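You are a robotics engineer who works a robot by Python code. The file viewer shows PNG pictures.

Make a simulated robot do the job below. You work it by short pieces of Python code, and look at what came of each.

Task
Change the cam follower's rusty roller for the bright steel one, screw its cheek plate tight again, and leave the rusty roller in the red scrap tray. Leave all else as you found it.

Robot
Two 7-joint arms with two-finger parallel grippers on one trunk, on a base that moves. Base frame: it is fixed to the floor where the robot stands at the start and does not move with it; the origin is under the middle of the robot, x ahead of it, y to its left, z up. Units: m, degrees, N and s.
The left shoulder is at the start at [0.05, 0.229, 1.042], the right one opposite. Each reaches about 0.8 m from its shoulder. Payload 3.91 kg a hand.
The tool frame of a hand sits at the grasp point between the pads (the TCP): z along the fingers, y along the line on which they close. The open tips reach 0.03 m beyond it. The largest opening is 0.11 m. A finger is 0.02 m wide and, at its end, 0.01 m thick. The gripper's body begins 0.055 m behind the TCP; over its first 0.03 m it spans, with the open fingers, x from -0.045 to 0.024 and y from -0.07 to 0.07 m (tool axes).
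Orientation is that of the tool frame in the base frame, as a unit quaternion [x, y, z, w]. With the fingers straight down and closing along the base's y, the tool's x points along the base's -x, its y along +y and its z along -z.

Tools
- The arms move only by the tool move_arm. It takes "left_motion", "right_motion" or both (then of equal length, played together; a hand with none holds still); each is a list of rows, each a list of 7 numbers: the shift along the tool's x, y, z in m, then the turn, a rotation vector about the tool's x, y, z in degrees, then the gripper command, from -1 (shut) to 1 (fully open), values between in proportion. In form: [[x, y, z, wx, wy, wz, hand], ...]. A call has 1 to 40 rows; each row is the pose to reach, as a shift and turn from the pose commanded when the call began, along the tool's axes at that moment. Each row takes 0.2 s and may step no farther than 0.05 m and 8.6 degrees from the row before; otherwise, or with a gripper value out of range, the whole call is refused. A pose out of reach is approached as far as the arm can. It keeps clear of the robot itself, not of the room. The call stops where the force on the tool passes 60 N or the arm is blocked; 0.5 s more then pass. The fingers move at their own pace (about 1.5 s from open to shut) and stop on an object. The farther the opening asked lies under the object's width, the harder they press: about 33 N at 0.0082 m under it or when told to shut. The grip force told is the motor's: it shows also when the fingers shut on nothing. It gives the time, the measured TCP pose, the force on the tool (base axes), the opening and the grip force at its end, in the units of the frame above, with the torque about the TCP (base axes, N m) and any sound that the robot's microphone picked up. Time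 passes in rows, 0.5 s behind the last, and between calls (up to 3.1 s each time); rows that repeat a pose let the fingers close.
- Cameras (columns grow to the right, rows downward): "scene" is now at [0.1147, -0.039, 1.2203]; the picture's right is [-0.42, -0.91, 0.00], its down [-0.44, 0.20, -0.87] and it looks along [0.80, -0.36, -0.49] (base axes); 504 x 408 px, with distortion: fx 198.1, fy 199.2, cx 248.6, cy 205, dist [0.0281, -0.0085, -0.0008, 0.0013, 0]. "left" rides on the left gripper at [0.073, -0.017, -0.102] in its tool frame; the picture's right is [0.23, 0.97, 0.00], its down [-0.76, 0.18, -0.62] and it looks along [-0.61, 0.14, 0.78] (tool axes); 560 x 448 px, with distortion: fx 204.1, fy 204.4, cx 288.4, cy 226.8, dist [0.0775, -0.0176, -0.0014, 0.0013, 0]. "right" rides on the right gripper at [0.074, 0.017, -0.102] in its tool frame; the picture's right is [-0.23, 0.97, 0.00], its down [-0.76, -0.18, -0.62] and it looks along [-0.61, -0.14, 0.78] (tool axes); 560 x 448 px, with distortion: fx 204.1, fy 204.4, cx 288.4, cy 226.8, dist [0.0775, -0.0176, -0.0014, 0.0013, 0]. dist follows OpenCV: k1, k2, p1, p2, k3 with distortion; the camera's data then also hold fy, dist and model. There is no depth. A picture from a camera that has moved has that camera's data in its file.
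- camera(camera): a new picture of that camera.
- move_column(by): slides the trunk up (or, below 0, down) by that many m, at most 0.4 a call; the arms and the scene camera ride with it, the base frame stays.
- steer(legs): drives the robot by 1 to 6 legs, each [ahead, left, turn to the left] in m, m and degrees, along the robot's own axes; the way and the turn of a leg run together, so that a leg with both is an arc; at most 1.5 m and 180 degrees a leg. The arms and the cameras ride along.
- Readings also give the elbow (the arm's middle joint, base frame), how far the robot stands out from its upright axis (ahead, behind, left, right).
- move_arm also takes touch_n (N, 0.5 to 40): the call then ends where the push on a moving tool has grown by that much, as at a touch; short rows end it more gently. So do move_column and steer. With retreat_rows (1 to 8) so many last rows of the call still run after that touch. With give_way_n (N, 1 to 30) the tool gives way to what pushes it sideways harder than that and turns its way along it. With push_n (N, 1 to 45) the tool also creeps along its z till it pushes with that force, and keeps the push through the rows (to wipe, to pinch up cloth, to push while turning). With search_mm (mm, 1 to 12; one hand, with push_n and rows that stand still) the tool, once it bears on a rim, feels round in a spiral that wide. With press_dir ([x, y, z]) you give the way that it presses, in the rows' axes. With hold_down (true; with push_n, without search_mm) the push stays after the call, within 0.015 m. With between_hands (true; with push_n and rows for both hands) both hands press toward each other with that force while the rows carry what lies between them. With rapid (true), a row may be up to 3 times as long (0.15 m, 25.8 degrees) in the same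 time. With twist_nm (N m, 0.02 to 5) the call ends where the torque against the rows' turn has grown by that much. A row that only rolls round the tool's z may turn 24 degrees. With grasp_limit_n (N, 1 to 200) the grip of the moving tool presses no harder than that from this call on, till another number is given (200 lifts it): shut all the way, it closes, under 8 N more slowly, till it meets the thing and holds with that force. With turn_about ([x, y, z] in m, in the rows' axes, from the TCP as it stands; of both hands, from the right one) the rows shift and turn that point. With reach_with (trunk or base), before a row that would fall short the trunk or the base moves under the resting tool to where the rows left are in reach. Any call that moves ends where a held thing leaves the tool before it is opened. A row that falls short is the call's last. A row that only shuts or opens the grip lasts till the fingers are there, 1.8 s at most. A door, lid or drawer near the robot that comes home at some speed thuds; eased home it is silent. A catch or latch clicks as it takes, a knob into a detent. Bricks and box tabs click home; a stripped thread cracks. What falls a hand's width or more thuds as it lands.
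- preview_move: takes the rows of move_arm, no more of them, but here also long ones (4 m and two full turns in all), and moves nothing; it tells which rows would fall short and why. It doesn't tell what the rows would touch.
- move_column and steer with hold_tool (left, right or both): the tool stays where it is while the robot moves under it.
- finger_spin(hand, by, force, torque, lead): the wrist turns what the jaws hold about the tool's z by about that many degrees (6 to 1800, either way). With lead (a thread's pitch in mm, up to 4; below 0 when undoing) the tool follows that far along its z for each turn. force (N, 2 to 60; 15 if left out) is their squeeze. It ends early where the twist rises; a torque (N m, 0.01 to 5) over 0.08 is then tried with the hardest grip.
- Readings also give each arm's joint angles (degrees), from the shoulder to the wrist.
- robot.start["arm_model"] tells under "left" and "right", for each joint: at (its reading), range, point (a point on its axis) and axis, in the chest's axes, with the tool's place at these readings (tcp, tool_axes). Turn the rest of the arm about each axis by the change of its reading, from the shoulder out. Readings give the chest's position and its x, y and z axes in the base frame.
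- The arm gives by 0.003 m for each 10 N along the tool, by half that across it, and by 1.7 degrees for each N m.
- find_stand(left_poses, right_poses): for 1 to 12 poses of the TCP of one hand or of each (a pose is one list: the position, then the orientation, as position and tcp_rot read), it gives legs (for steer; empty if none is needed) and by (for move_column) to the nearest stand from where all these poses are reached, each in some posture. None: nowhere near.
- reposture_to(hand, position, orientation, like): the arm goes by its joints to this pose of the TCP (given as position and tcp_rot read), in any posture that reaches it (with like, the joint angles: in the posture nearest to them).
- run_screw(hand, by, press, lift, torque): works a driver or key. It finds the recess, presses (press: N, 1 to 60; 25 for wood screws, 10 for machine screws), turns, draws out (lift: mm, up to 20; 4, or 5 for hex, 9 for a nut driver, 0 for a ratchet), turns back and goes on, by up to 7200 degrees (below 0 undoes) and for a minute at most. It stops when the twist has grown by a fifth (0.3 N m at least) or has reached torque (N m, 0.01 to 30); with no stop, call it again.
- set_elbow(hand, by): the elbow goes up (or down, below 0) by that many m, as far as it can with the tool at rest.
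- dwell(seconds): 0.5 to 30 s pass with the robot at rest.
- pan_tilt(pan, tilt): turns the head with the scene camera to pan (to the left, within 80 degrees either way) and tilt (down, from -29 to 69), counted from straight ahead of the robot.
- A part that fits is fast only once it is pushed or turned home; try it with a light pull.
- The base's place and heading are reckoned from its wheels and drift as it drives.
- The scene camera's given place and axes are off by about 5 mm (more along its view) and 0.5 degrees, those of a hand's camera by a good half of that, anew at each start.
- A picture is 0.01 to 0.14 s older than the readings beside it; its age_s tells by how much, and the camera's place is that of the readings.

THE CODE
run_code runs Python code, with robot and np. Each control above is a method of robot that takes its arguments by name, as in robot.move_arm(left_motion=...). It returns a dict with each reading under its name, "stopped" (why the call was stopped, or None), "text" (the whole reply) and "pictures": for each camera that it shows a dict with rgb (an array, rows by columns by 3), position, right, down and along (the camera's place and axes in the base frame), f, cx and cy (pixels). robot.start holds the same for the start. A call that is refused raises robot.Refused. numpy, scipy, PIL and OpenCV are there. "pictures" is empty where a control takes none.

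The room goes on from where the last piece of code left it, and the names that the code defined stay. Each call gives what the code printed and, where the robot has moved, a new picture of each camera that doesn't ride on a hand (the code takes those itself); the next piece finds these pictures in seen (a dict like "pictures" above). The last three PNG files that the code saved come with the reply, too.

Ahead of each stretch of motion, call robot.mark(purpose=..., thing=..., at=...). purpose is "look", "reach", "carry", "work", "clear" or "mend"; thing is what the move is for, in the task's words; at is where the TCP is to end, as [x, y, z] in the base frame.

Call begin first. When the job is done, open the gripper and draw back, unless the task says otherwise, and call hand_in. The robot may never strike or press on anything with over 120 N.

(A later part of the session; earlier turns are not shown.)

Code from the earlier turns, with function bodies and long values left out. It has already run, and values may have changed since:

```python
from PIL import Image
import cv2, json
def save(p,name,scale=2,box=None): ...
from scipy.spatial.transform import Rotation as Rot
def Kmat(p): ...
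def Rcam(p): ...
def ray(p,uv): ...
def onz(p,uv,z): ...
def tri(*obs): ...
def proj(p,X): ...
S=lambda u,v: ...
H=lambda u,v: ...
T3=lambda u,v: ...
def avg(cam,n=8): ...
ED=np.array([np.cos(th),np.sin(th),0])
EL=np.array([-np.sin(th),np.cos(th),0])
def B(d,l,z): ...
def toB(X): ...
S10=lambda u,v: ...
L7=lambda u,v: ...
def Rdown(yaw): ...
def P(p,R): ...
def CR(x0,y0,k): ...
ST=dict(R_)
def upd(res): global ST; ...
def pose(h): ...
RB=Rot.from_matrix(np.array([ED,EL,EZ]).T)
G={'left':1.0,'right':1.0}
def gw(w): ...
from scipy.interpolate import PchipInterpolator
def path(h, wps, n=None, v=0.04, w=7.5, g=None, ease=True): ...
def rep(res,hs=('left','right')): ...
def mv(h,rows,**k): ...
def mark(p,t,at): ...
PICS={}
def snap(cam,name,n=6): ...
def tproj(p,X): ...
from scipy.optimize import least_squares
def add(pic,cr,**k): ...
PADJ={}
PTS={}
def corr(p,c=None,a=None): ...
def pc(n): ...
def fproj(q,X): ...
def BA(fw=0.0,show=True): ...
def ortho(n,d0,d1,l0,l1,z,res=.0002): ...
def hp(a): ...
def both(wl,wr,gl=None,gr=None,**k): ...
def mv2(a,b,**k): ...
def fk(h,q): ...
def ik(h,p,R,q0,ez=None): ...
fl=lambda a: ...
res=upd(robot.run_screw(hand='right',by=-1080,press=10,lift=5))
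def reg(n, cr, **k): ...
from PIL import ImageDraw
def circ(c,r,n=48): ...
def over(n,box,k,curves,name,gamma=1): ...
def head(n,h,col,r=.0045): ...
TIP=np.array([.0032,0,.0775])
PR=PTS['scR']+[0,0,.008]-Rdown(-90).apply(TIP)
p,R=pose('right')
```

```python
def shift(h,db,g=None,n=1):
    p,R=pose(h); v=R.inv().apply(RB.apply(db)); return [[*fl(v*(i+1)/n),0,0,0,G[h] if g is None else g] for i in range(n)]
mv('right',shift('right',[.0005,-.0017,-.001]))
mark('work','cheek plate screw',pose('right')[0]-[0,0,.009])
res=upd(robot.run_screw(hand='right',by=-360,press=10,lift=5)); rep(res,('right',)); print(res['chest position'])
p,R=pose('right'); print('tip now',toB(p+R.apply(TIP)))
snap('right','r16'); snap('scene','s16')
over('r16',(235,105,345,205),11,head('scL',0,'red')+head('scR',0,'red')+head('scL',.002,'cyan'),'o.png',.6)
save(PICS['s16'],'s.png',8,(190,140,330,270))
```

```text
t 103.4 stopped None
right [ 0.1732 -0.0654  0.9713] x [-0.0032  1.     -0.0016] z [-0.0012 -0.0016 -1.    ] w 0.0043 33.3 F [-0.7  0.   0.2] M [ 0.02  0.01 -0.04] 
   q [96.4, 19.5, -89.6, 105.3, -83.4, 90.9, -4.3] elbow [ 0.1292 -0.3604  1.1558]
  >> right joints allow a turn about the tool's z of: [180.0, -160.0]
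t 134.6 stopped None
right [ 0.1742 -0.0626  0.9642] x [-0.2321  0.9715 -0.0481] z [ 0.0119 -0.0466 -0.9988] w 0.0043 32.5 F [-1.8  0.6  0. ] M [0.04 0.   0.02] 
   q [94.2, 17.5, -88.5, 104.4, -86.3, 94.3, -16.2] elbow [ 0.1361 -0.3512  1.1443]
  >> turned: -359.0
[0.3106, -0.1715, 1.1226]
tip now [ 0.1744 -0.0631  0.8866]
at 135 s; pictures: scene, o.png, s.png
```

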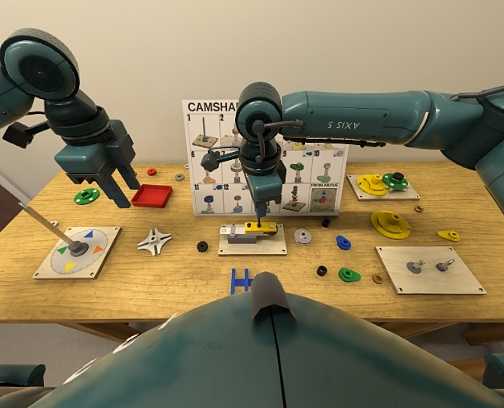

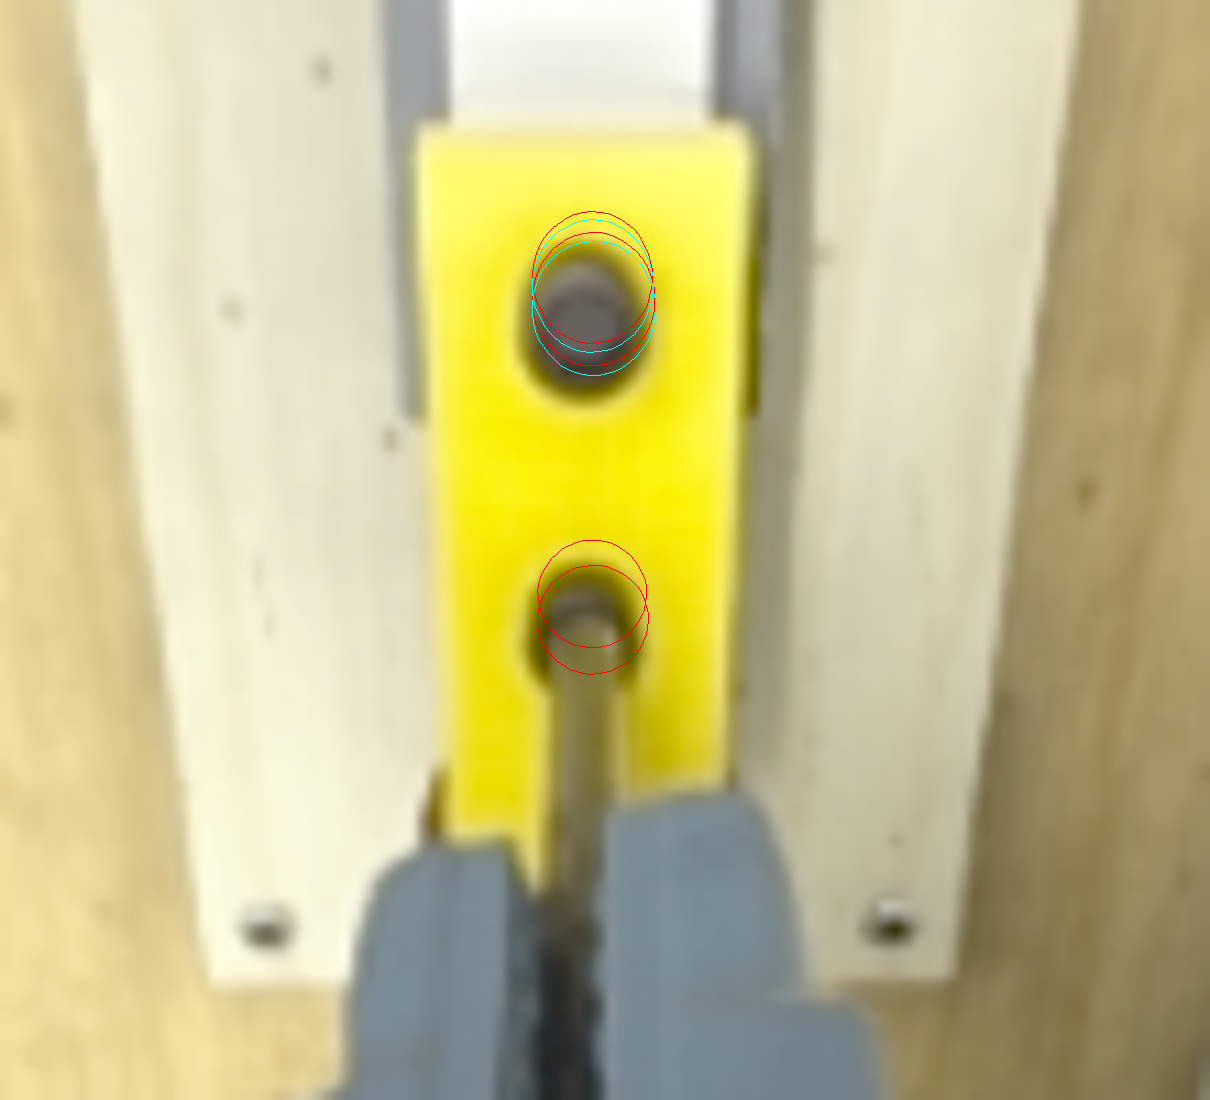

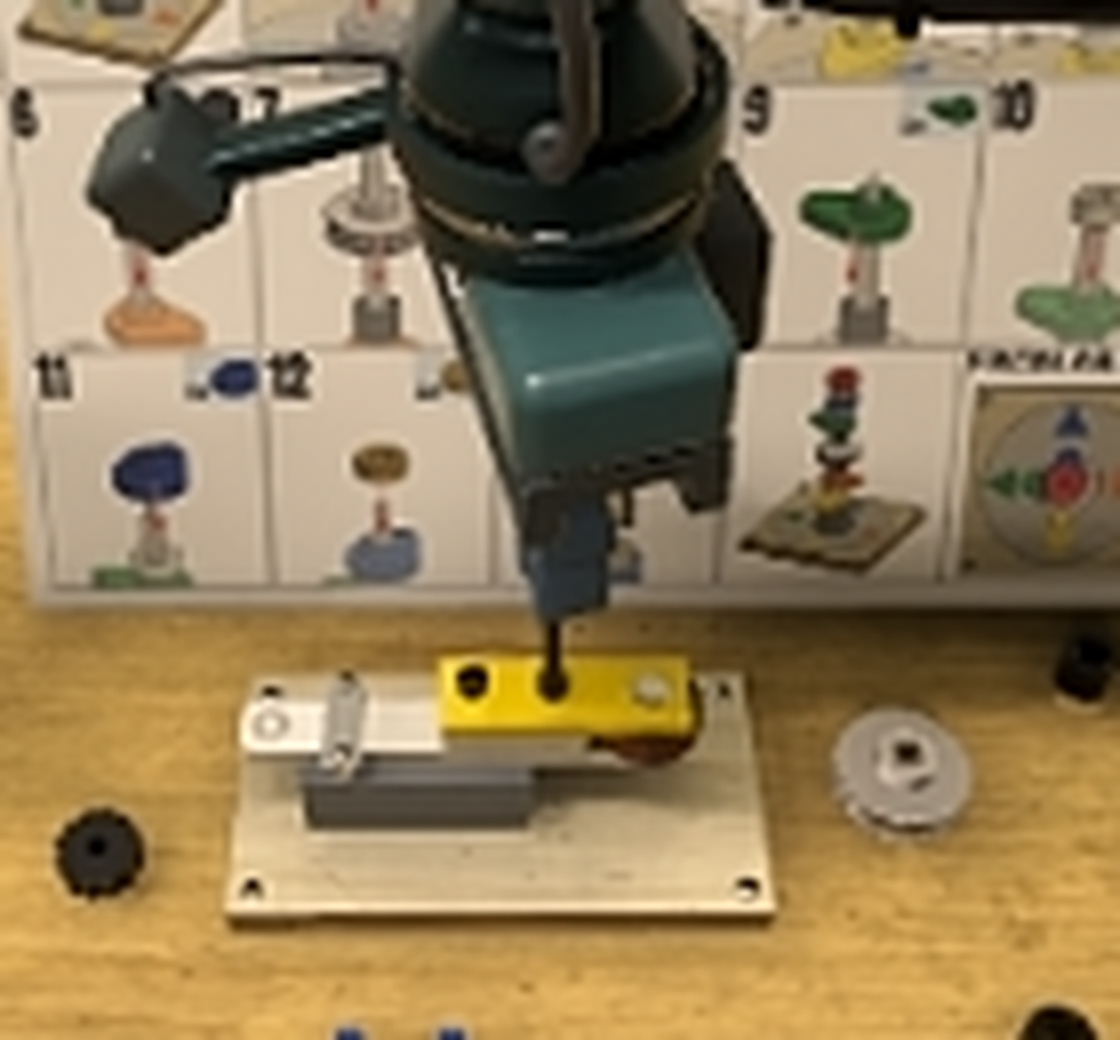

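```python
KEY_IN_R=pose('right')
RPARK=(B(.11,-.27,.985),Rot.from_rotvec(ED*np.radians(15))*Rdown(0))
p,R=pose('right'); pl,Rl=pose('left')
PL=PTS['scL']*[1,1,0]+[0,0,.936]
a,b=both([(B(.172,.12,.99),Rdown(-108)),(PL,Rdown(-138))],[(p+[0,0,.025],R),RPARK],gl=gw(.016))
t=robot.preview_move(left_motion=a,right_motion=b)['text']; print(len(a),t); print(np.array(b)[:3])
if t.startswith('every row'):
    mark('clear','hex key',p+[0,0,.012])
    mv('right',shift('right',[0,0,.012],n=2))
    p,R=pose('right')
    a,b=both([(B(.172,.12,.99),Rdown(-108)),(PL,Rdown(-138))],[(B(.16,-.11,.99),Rdown(-58)),RPARK],gl=gw(.016))
    mark('reach','cheek plate screw',PL)
    mv2(a,b)
    snap('left','l17');snap('right','r17')
    hd=head('scL',.002,'cyan',.005)+head('scR',.001,'red',.005)
    over('l17',(235,125,345,235),11,hd,'o.png',.6); over('r17',(400,130,530,260),10,hd,'o2.png',.7)
```

```text
13 every row is in reach
[[ -0.0011   0.      -0.0237   0.       0.       0.      -1.    ]
 [ -0.0025  -0.0007  -0.0249  -1.1663   0.9957  -6.1018  -1.    ]
 [ -0.0069  -0.0034  -0.0247  -2.4794   2.1168 -12.9714  -1.    ]]
t 135.5 stopped None
right [ 0.1738 -0.0613  0.9772] x [-0.2321  0.9714 -0.0495] z [ 0.0109 -0.0483 -0.9988] w 0.0043 33.1 F [0.  0.3 0.1] M [-0.02  0.01 -0.01] 
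   q [92.2, 17.2, -84.4, 104.2, -87.3, 98.3, -16.1] elbow [ 0.1363 -0.3491  1.137 ]
  >> right joints allow a turn about the tool's z of: [190.0, -150.0]
t 138.5 stopped None
left [ 0.171  -0.0377  0.9361] x [0.743  0.6693 0.0014] z [-0.0029  0.0053 -1.    ] w 0.0162 0.1 F [ 0.3  0.1 -0.8] M [0.02 0.01 0.02] 
   q [82.7, 17.9, -81.6, 105.2, 85.1, -97.9, -51.6] elbow [0.134  0.2581 1.0893]
right [ 0.1074 -0.2691  0.9855] x [-1.      0.0041 -0.0014] z [ 0.0024  0.2543 -0.9671] w 0.0043 32.7 F [-0.2  0.6 -0.7] M [0.02 0.01 0.02] 
   q [81.5, 72.1, -70.3, 133.3, -77.0, 87.1, -117.9] elbow [-0.0505 -0.5678  1.1134]
  >> left joints allow a turn about the tool's z of: [120.0, -220.0]
  >> right joints allow a turn about the tool's z of: [290.0, -50.0]
at 139 s; pictures: scene, o.png, o2.png
```

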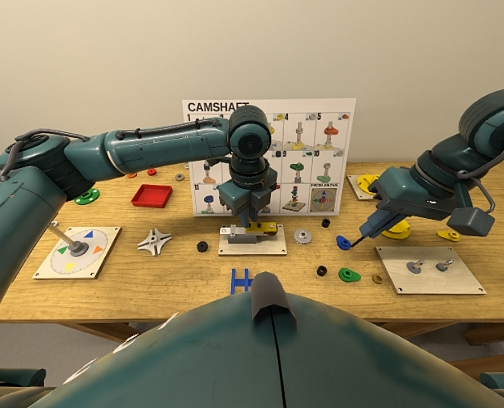

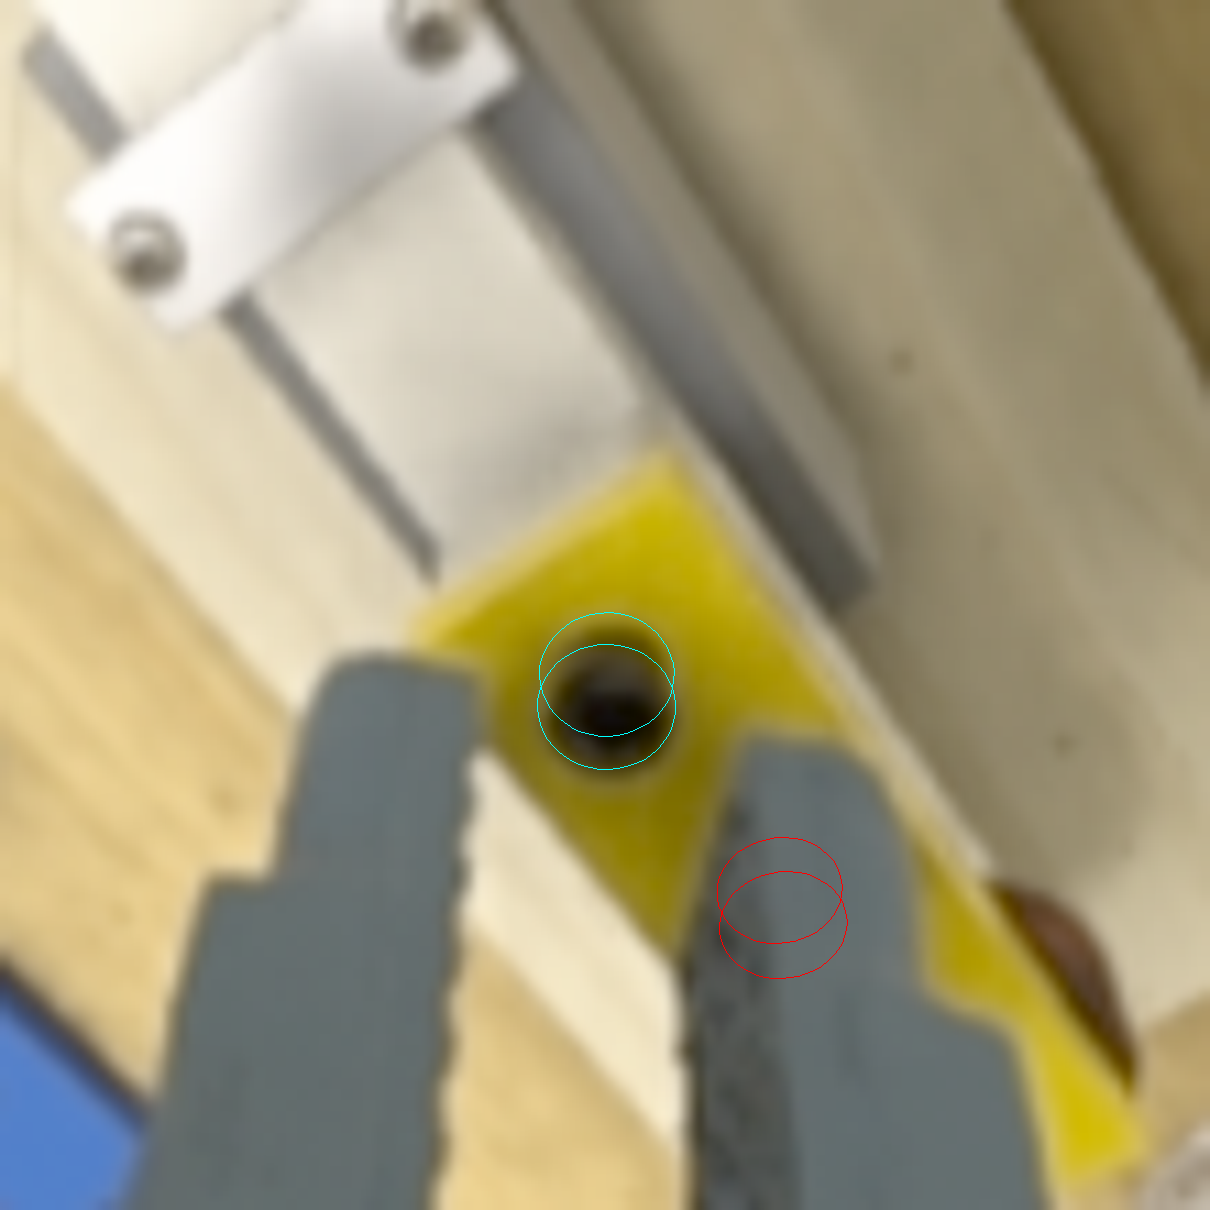

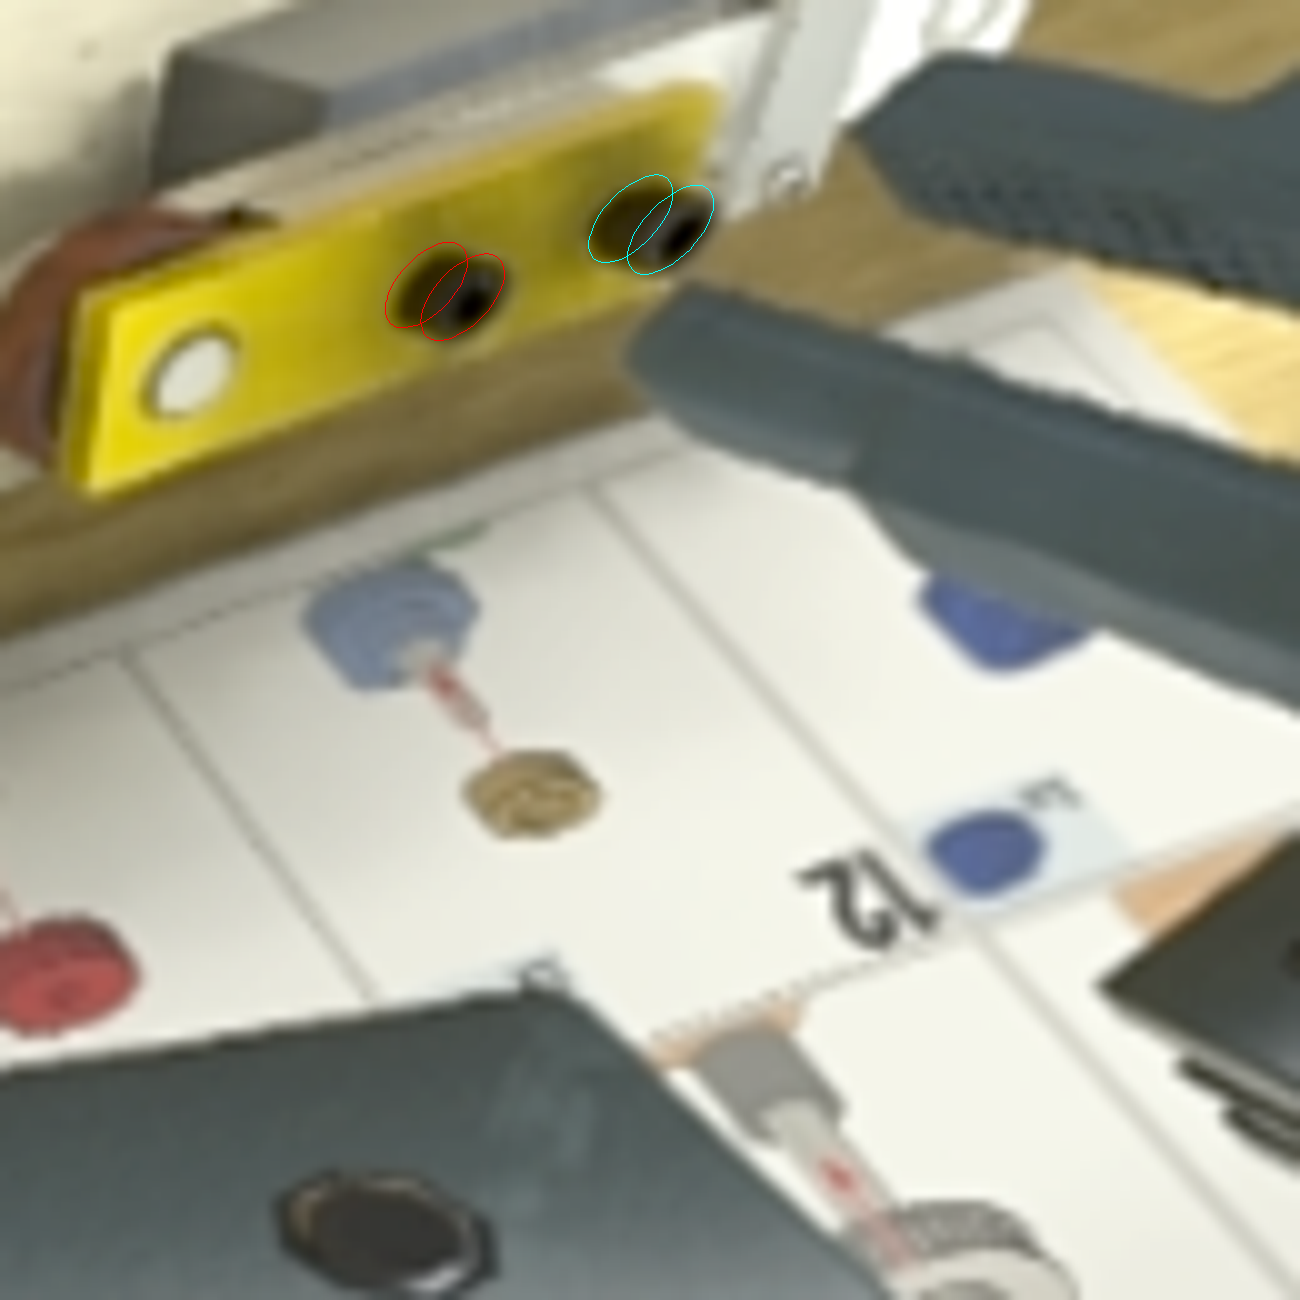

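```python
PL=PTS['scL']*[1,1,0]+[0,0,.9158]-.0003*ED
mark('reach','cheek plate screw',PL)
mv('left',path('left',[(PL+[0,0,.009],Rdown(-138)),(PL,Rdown(-138))],v=.008),touch_n=4)
snap('left','l18');snap('right','r18')
mv('left',[[0,0,0,0,0,0,-1]],grasp_limit_n=15)
snap('left','l19')
p,R=pose('left')
def fing(h,w=None,n=None):
    p,R=pose(h); w=ST[h+'_gripper_width'] if w is None else w
    return [(p+R.apply([[x,sg*(w/2+y),.03] for x,y in ((.01,0),(.01,.01),(-.01,.01),(-.01,0),(.01,0))]),'lime') for sg in (1,-1)]
def side(ims,name):
    W=sum(i.width for i in ims); im=Image.new('RGB',(W,max(i.height for i in ims))); x=0
    for i in ims: im.paste(i,(x,0)); x+=i.width
    im.save(name)
side([over('l18',(255,165,325,235),10,hd+fing('left',.0162),None,.6),over('l19',(255,165,325,235),10,hd+fing('left'),None,.6)],'o.png'); over('r18',(420,125,510,195),14,hd+fing('left',.0162),'o2.png',.7)
```

```text
t 139.9 stopped None
left [ 0.1739 -0.0355  0.9153] x [ 0.743   0.6693 -0.0078] z [-0.007  -0.0038 -1.    ] w 0.0162 0.0 F [-0.2 -0.7 -0.3] M [ 0.01 -0.01 -0.02] 
   q [80.7, 18.5, -83.0, 105.0, 82.8, -95.9, -52.5] elbow [0.1329 0.2611 1.0772]
  >> left joints allow a turn about the tool's z of: [120.0, -230.0]
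t 140.8 stopped None
left [ 0.1746 -0.0368  0.9161] x [ 0.743   0.6693 -0.0023] z [ 0.0048 -0.0088 -1.    ] w 0.0088 18.7 F [ 2.1 -3.1 -0.1] M [-0.04 -0.03  0.  ] 
   q [80.7, 18.6, -83.0, 105.4, 82.3, -95.7, -52.2] elbow [0.132  0.2603 1.0763]
  >> left joints allow a turn about the tool's z of: [120.0, -230.0]
at 141 s; pictures: scene, o.png, o2.png
```

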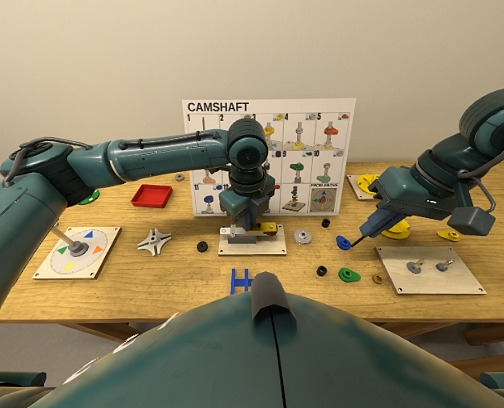

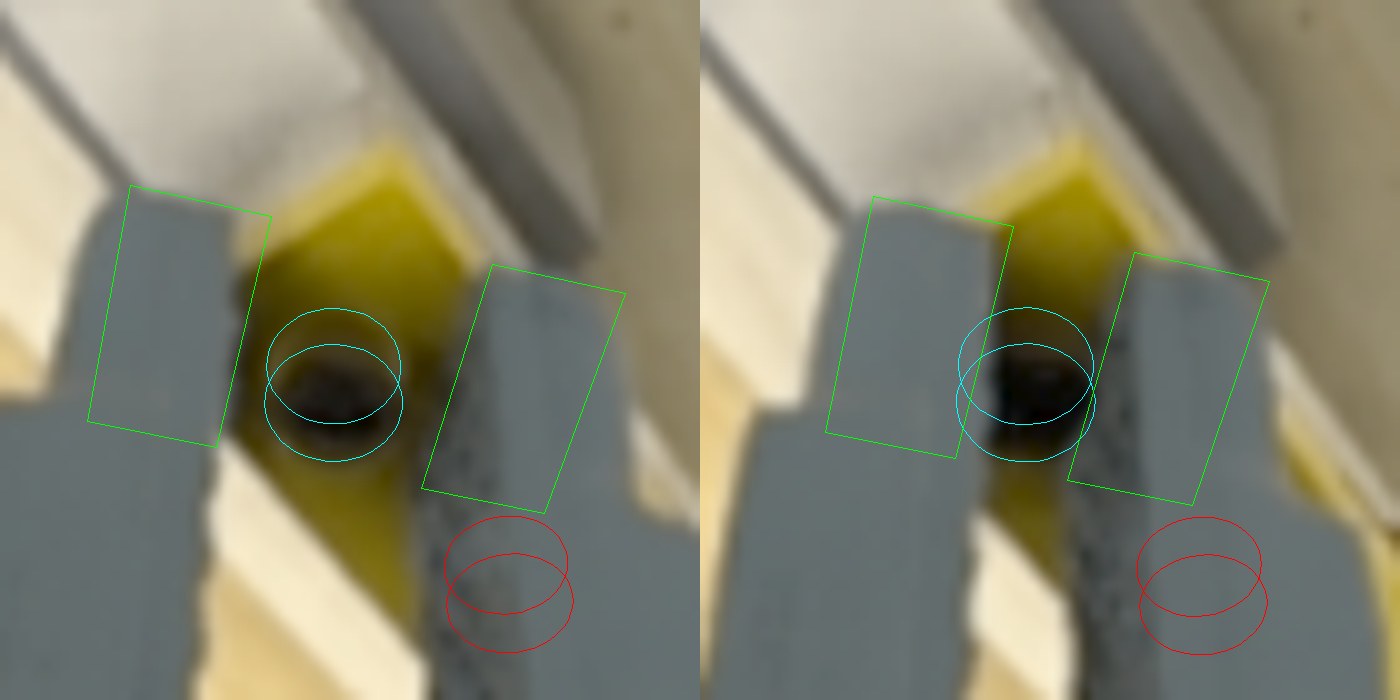

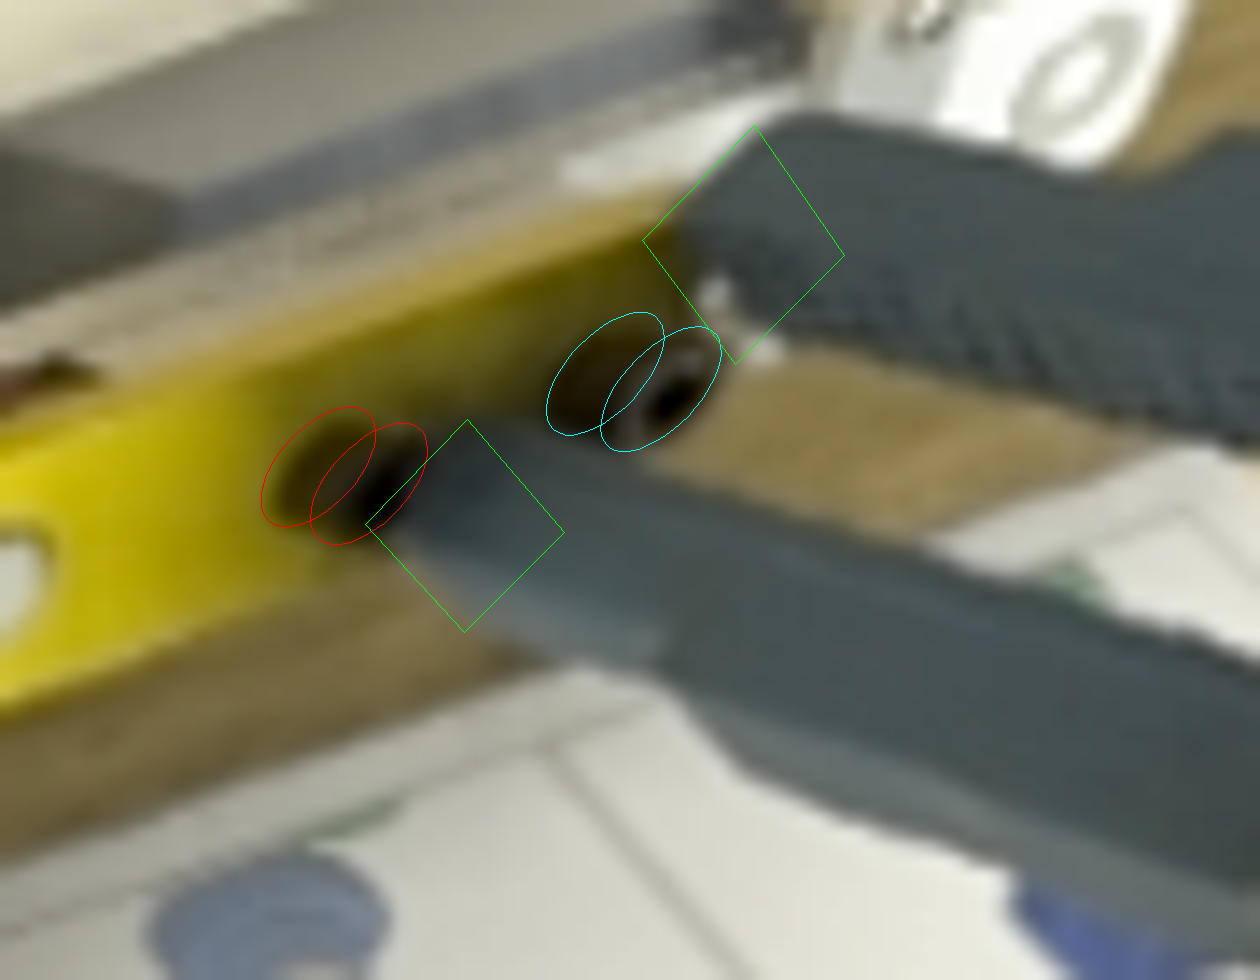

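```python
mark('work','cheek plate screw',PL+[0,0,.005])
rows=[[0,.0012,-.0008*24*i/360,0,0,-24.*i,-1] for i in range(1,9)]
try:
    mv('left',rows)
except robot.Refused as e: print(e)
snap('left','l20');snap('right','r20')
side([over('l20',(255,165,325,235),10,hd+fing('left'),None,.6),over('r20',(420,125,510,195),10,hd+fing('left'),None,.7)],'o.png')
```

```text
t 142.9 stopped None
left [ 0.1737 -0.0391  0.9176] x [-0.5865 -0.8099  0.0051] z [-0.001  -0.0056 -1.    ] w 0.0088 18.6 F [-1.8 -2.1 -0.4] M [-0.04  0.05  0.  ] 
   q [75.9, 17.5, -77.6, 105.1, 79.0, -100.8, 139.0] elbow [0.1305 0.2544 1.0546]
  >> left joints allow a turn about the tool's z of: [310.0, -30.0]
at 143 s; pictures: scene, o.png
```

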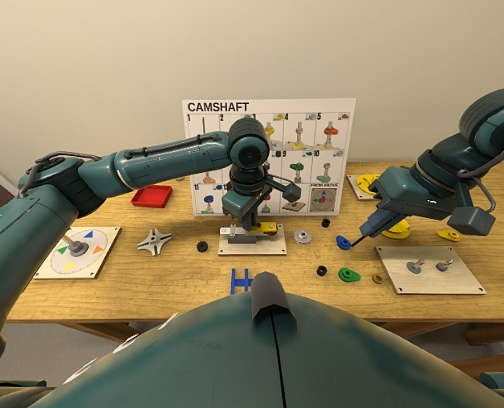

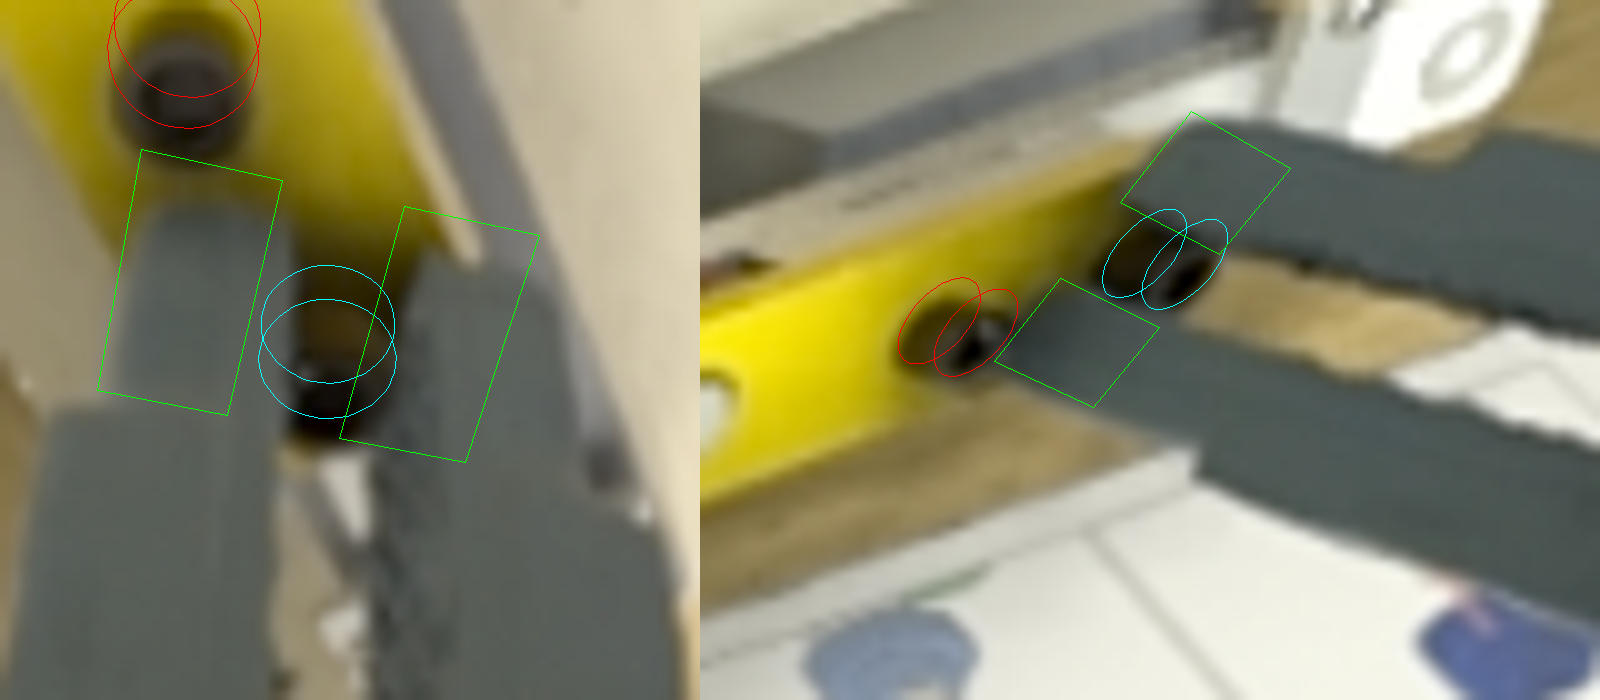

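```python
PITCH=.0008
def stroke(sg,away,ang=288,pull=.001,prev=0.,corr_t=(0,0),wopen=.013,**k):
    # sg -1 undoes, +1 does up; starts closed at the end of a stroke; prev: extra pull left over from the stroke before
    p,R=pose('left'); aw=R.inv().apply(EL*away); n=int(np.ceil(ang/24)); go=gw(wopen); cx,cy=corr_t
    rows=[[0,0,0,0,0,0,go]]
    for i in range(1,n+1):
        f=1. if i<n else 0.
        rows.append([cx+aw[0]*f,cy+aw[1]*f,prev*i/n,0,0,-sg*ang*i/n,go])
    rows.append([cx,cy,prev,0,0,-sg*ang,-1])
    for i in range(1,n+1): rows.append([cx,cy,prev+(sg*PITCH*ang/360-pull)*i/n,0,0,-sg*ang*(1-i/n),-1])
    rows=[fl(r) for r in rows]
    res=upd(robot.move_arm(left_motion=rows,**k)); G['left']=-1
    p,R=pose('left'); print('t',res['clock'],res['stopped'],toB(p),'w',res['left_gripper_width'],res['left_gripper_force'],'Ftool',R.inv().apply(res['left_wrist_force']).round(1),'Mz',res['left_moment'][2],'chest',res['chest position'][2],'elbow',toB(res['left_elbow']).round(2),[x for x in res['text'].split('\n') if 'sound' in x or 'heard' in x])
    return res
res=stroke(-1,.001,corr_t=(.0004,0)); NL=765+192+288
snap('left','l21');snap('right','r21')
side([over('l21',(255,155,325,225),10,[],None,.6),over('r21',(420,125,510,195),10,hd,None,.7)],'o.png')
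```

```text
t 149.3 None [ 0.1735 -0.0371  0.9175] w 0.0088 17.7 Ftool [ 1.8  3.6 -0.1] Mz -0.02 chest 1.1229 elbow [0.13 0.26 1.06] []
at 149 s; pictures: scene, o.png
```

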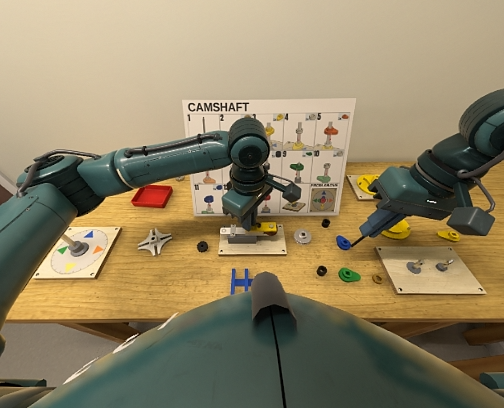

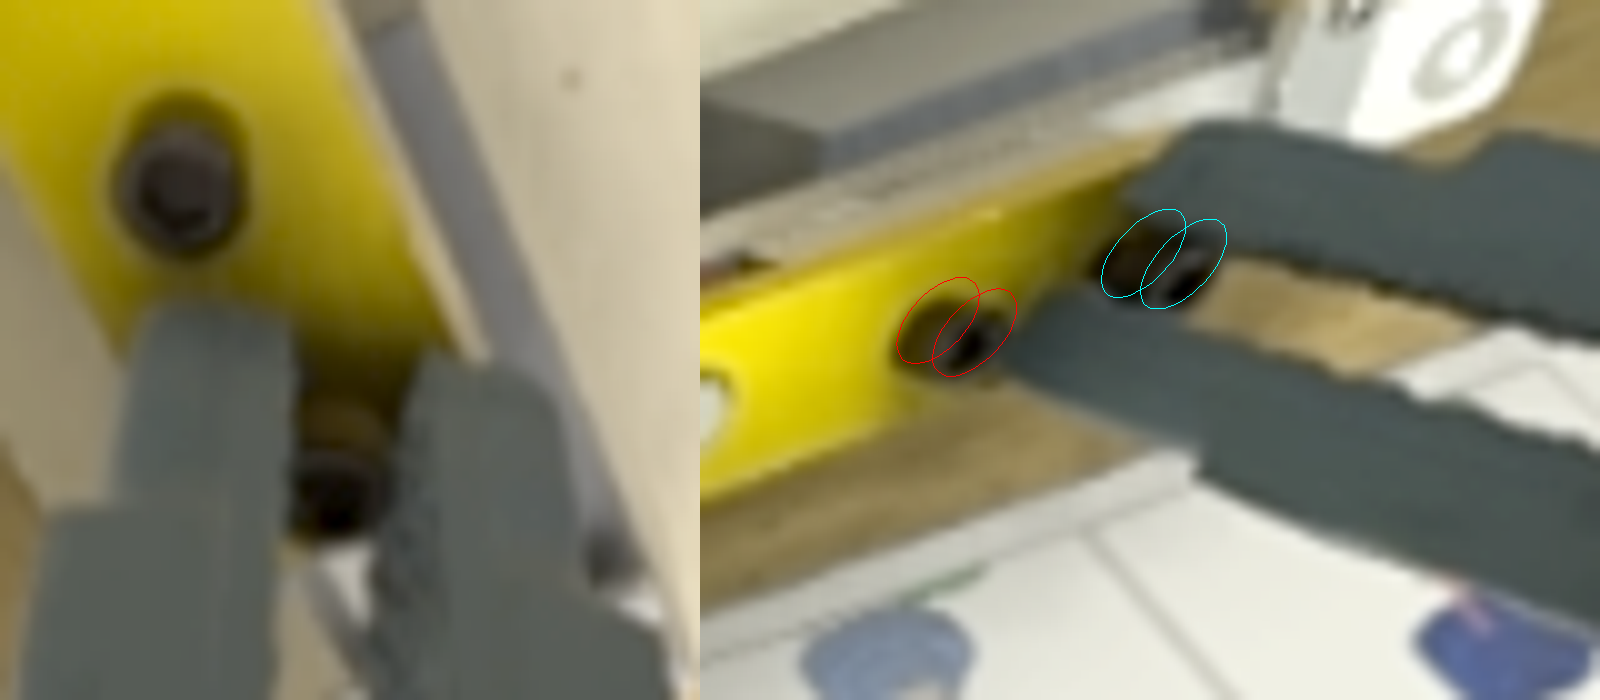

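```python
def align(n,ref,box=(330,100,455,215)):
    a=PICS[ref]['rgb'].astype(np.float32).mean(2); b=PICS[n]['rgb'].astype(np.float32).mean(2)
    f=lambda x:cv2.GaussianBlur(np.log(x+10),(0,0),.8)-cv2.GaussianBlur(np.log(x+10),(0,0),4)
    m=np.zeros(a.shape,np.uint8); m[box[1]:box[3],box[0]:box[2]]=1
    cc,W=cv2.findTransformECC(f(a),f(b),np.eye(2,3,dtype=np.float32),cv2.MOTION_TRANSLATION,(3,100,1e-6),m,1)
    return W[:,2],cc
def zoomal(n,ref,box,k,gamma=.6,abox=(395,120,446,185)):
    t,cc=align(n,ref,abox); M=np.array([[1/k,0,box[0]-.5+.5/k+t[0]],[0,1/k,box[1]-.5+.5/k+t[1]]])
    im=cv2.warpAffine(PICS[n]['rgb'],M,((box[2]-box[0])*k,(box[3]-box[1])*k),flags=cv2.INTER_CUBIC|cv2.WARP_INVERSE_MAP)
    im=Image.fromarray((255*(im/255.)**gamma).astype(np.uint8)); d=ImageDraw.Draw(im)
    for x in range(0,im.width,5*k): d.line([(x,0),(x,im.height)],fill=(0,255,255),width=1)
    return im
def stack(ims,name):
    Image.fromarray(np.vstack([np.array(i) for i in ims])).save(name)
stack([zoomal(n,'r17',(430,141,490,165),16) for n in ('r17','r20','r21')],'o.png')
```

```text
at 149 s; pictures: o.png
```

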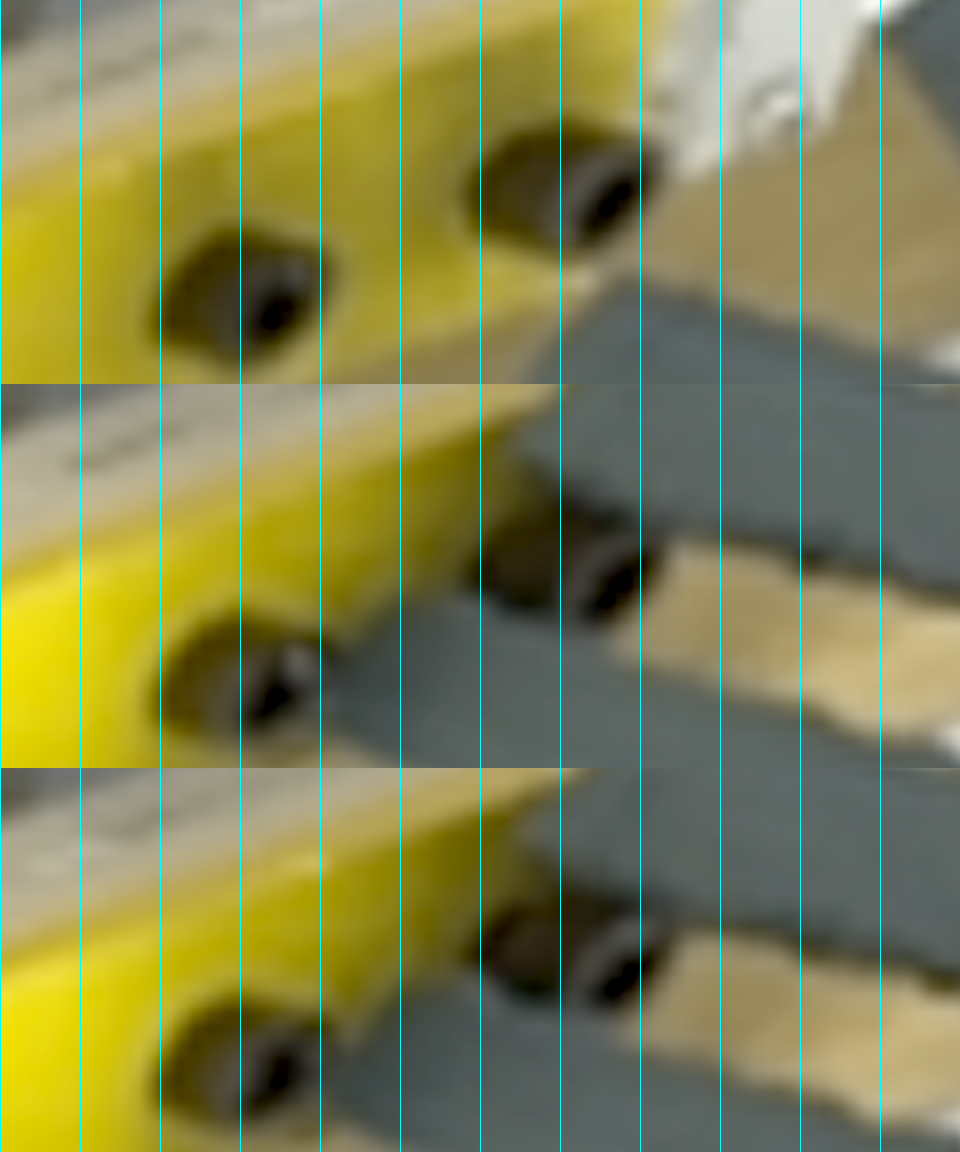

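```python
res=stroke(-1,.001,prev=.001,corr_t=(.0002,.0005)); snap('right','r22')
res=stroke(-1,.001,prev=.001); snap('right','r23'); NL+=576
stack([zoomal(n,'r17',(430,141,490,165),16) for n in ('r21','r22','r23')],'o.png')
```

```text
t 156.0 None [ 0.1732 -0.037   0.9189] w 0.0091 19.2 Ftool [-0.2  0.4 -0.5] Mz -0.01 chest 1.123 elbow [0.13 0.26 1.06] []
t 162.7 None [ 0.1732 -0.037   0.9193] w 0.0091 17.5 Ftool [ 0.3  0.2 -0.7] Mz -0.03 chest 1.1226 elbow [0.13 0.26 1.06] []
at 163 s; pictures: scene, o.png
```

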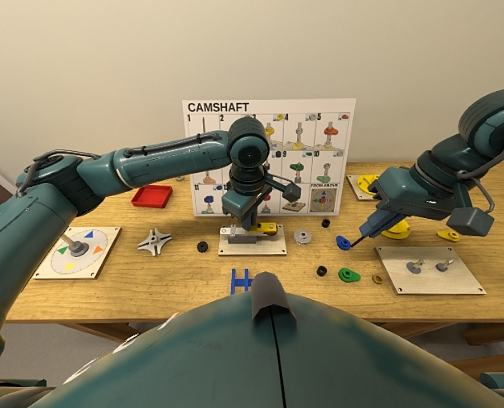

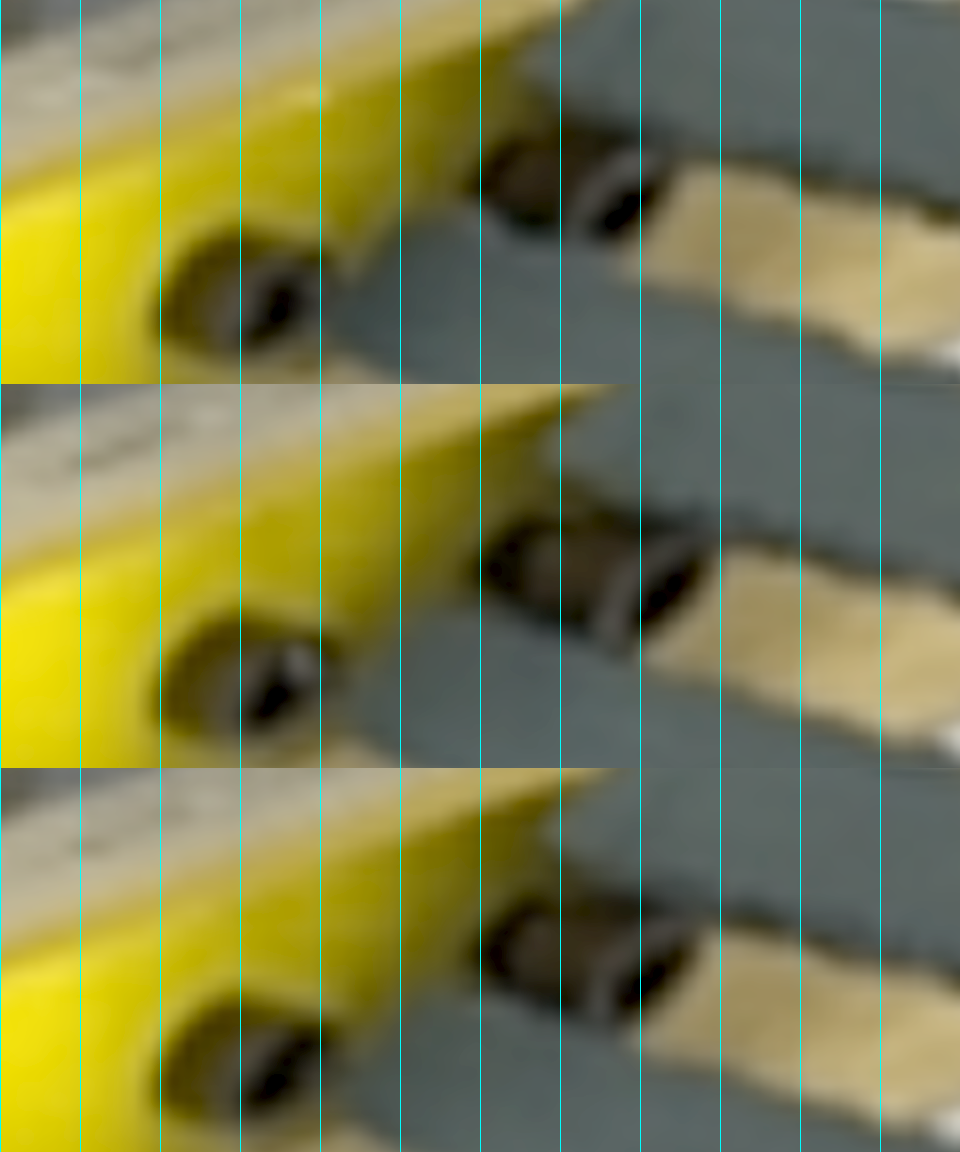

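```python
def hop(dl,dz,turn,lift=.007,g=None,dd=0.):
    p,R=pose('left'); n=max(int(np.ceil(abs(turn)/24)),9); g=gw(.014) if g is None else g
    rows=[[0,0,0,0,0,0,g]]
    f=PchipInterpolator([0,.2,.65,1],np.array([[0,0,0],[0,0,lift],[dd,dl,lift],[dd,dl,dz]]))
    for i in range(1,n+1): rows.append([*R.inv().apply(RB.apply(f(i/n))),0,0,turn*i/n,g])
    return [fl(r) for r in rows]
PRs=PTS['scR']*[1,1,0]+[0,0,.9148]
mark('reach','cheek plate screw',PRs)
mv('left',hop(-.024,-.0043,288,dd=.0002))
snap('left','l24');snap('right','r24')
side([over('l24',(255,155,325,235),10,[],None,.6),over('r24',(420,125,510,195),10,hd,None,.7)],'o.png')
```

```text
Traceback (most recent call last):
  File "code38", line 10, in <module>
    mv('left',hop(-.024,-.0043,288,dd=.0002))
    ~~^^^^^^^^^^^^^^^^^^^^^^^^^^^^^^^^^^^^^^^
  File "code9", line 39, in mv
    res=upd(robot.move_arm(**{h+'_motion':rows},**k)); G[h]=rows[-1][6]; rep(res,(h,)); return res
            ~~~~~~~~~~~~~~^^^^^^^^^^^^^^^^^^^^^^^^^^
Refused: row 2 steps farther than a row can; nothing moved
at 163 s; pictures: scene
```

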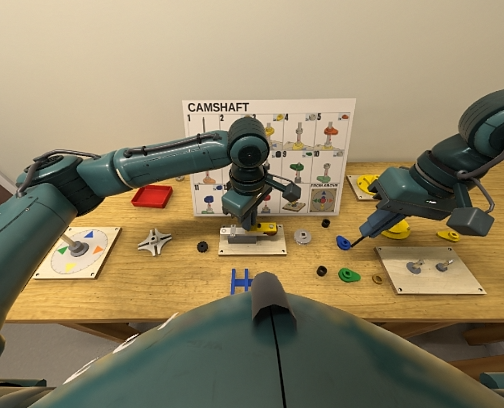

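```python
def hop(dl,dz,turn,lift=.007,g=None,dd=0.):
    p,R=pose('left'); g=gw(.014) if g is None else g; sg=np.sign(turn)
    W=[([0,0,0],0),([0,0,lift],8*sg),([dd/2,dl/2,lift+.001],16*sg),([dd,dl,lift],24*sg)]
    n=int(np.ceil((abs(turn)-24)/24))
    W+=[([dd,dl,lift],sg*(24+(abs(turn)-24)*i/n)) for i in range(1,n+1)]
    W+=[([dd,dl,lift+(dz-lift)*f],turn) for f in (.45,.8,1)]
    return [fl([*R.inv().apply(RB.apply(v)),0,0,a,g]) for v,a in W]
mark('reach','cheek plate screw',PRs)
mv('left',hop(-.024,-.0043,288,dd=.0002))
snap('left','l24');snap('right','r24')
side([over('l24',(255,155,325,235),10,[],None,.6),over('r24',(420,125,510,195),10,hd,None,.7)],'o.png')
```

```text
t 166.9 stopped None
left [ 0.1731 -0.0621  0.9155] x [ 0.5844 -0.8115  0.0016] z [ 0.0019 -0.0007 -1.    ] w 0.0142 0.0 F [-0.2 -0.5  0.6] M [ 0.01 -0.02 -0.02] 
   q [84.6, 14.3, -87.3, 101.7, 85.1, -92.3, -147.1] elbow [0.1381 0.2353 1.0952]
  >> left joints allow a turn about the tool's z of: [20.0, -320.0]
at 167 s; pictures: scene, o.png
```

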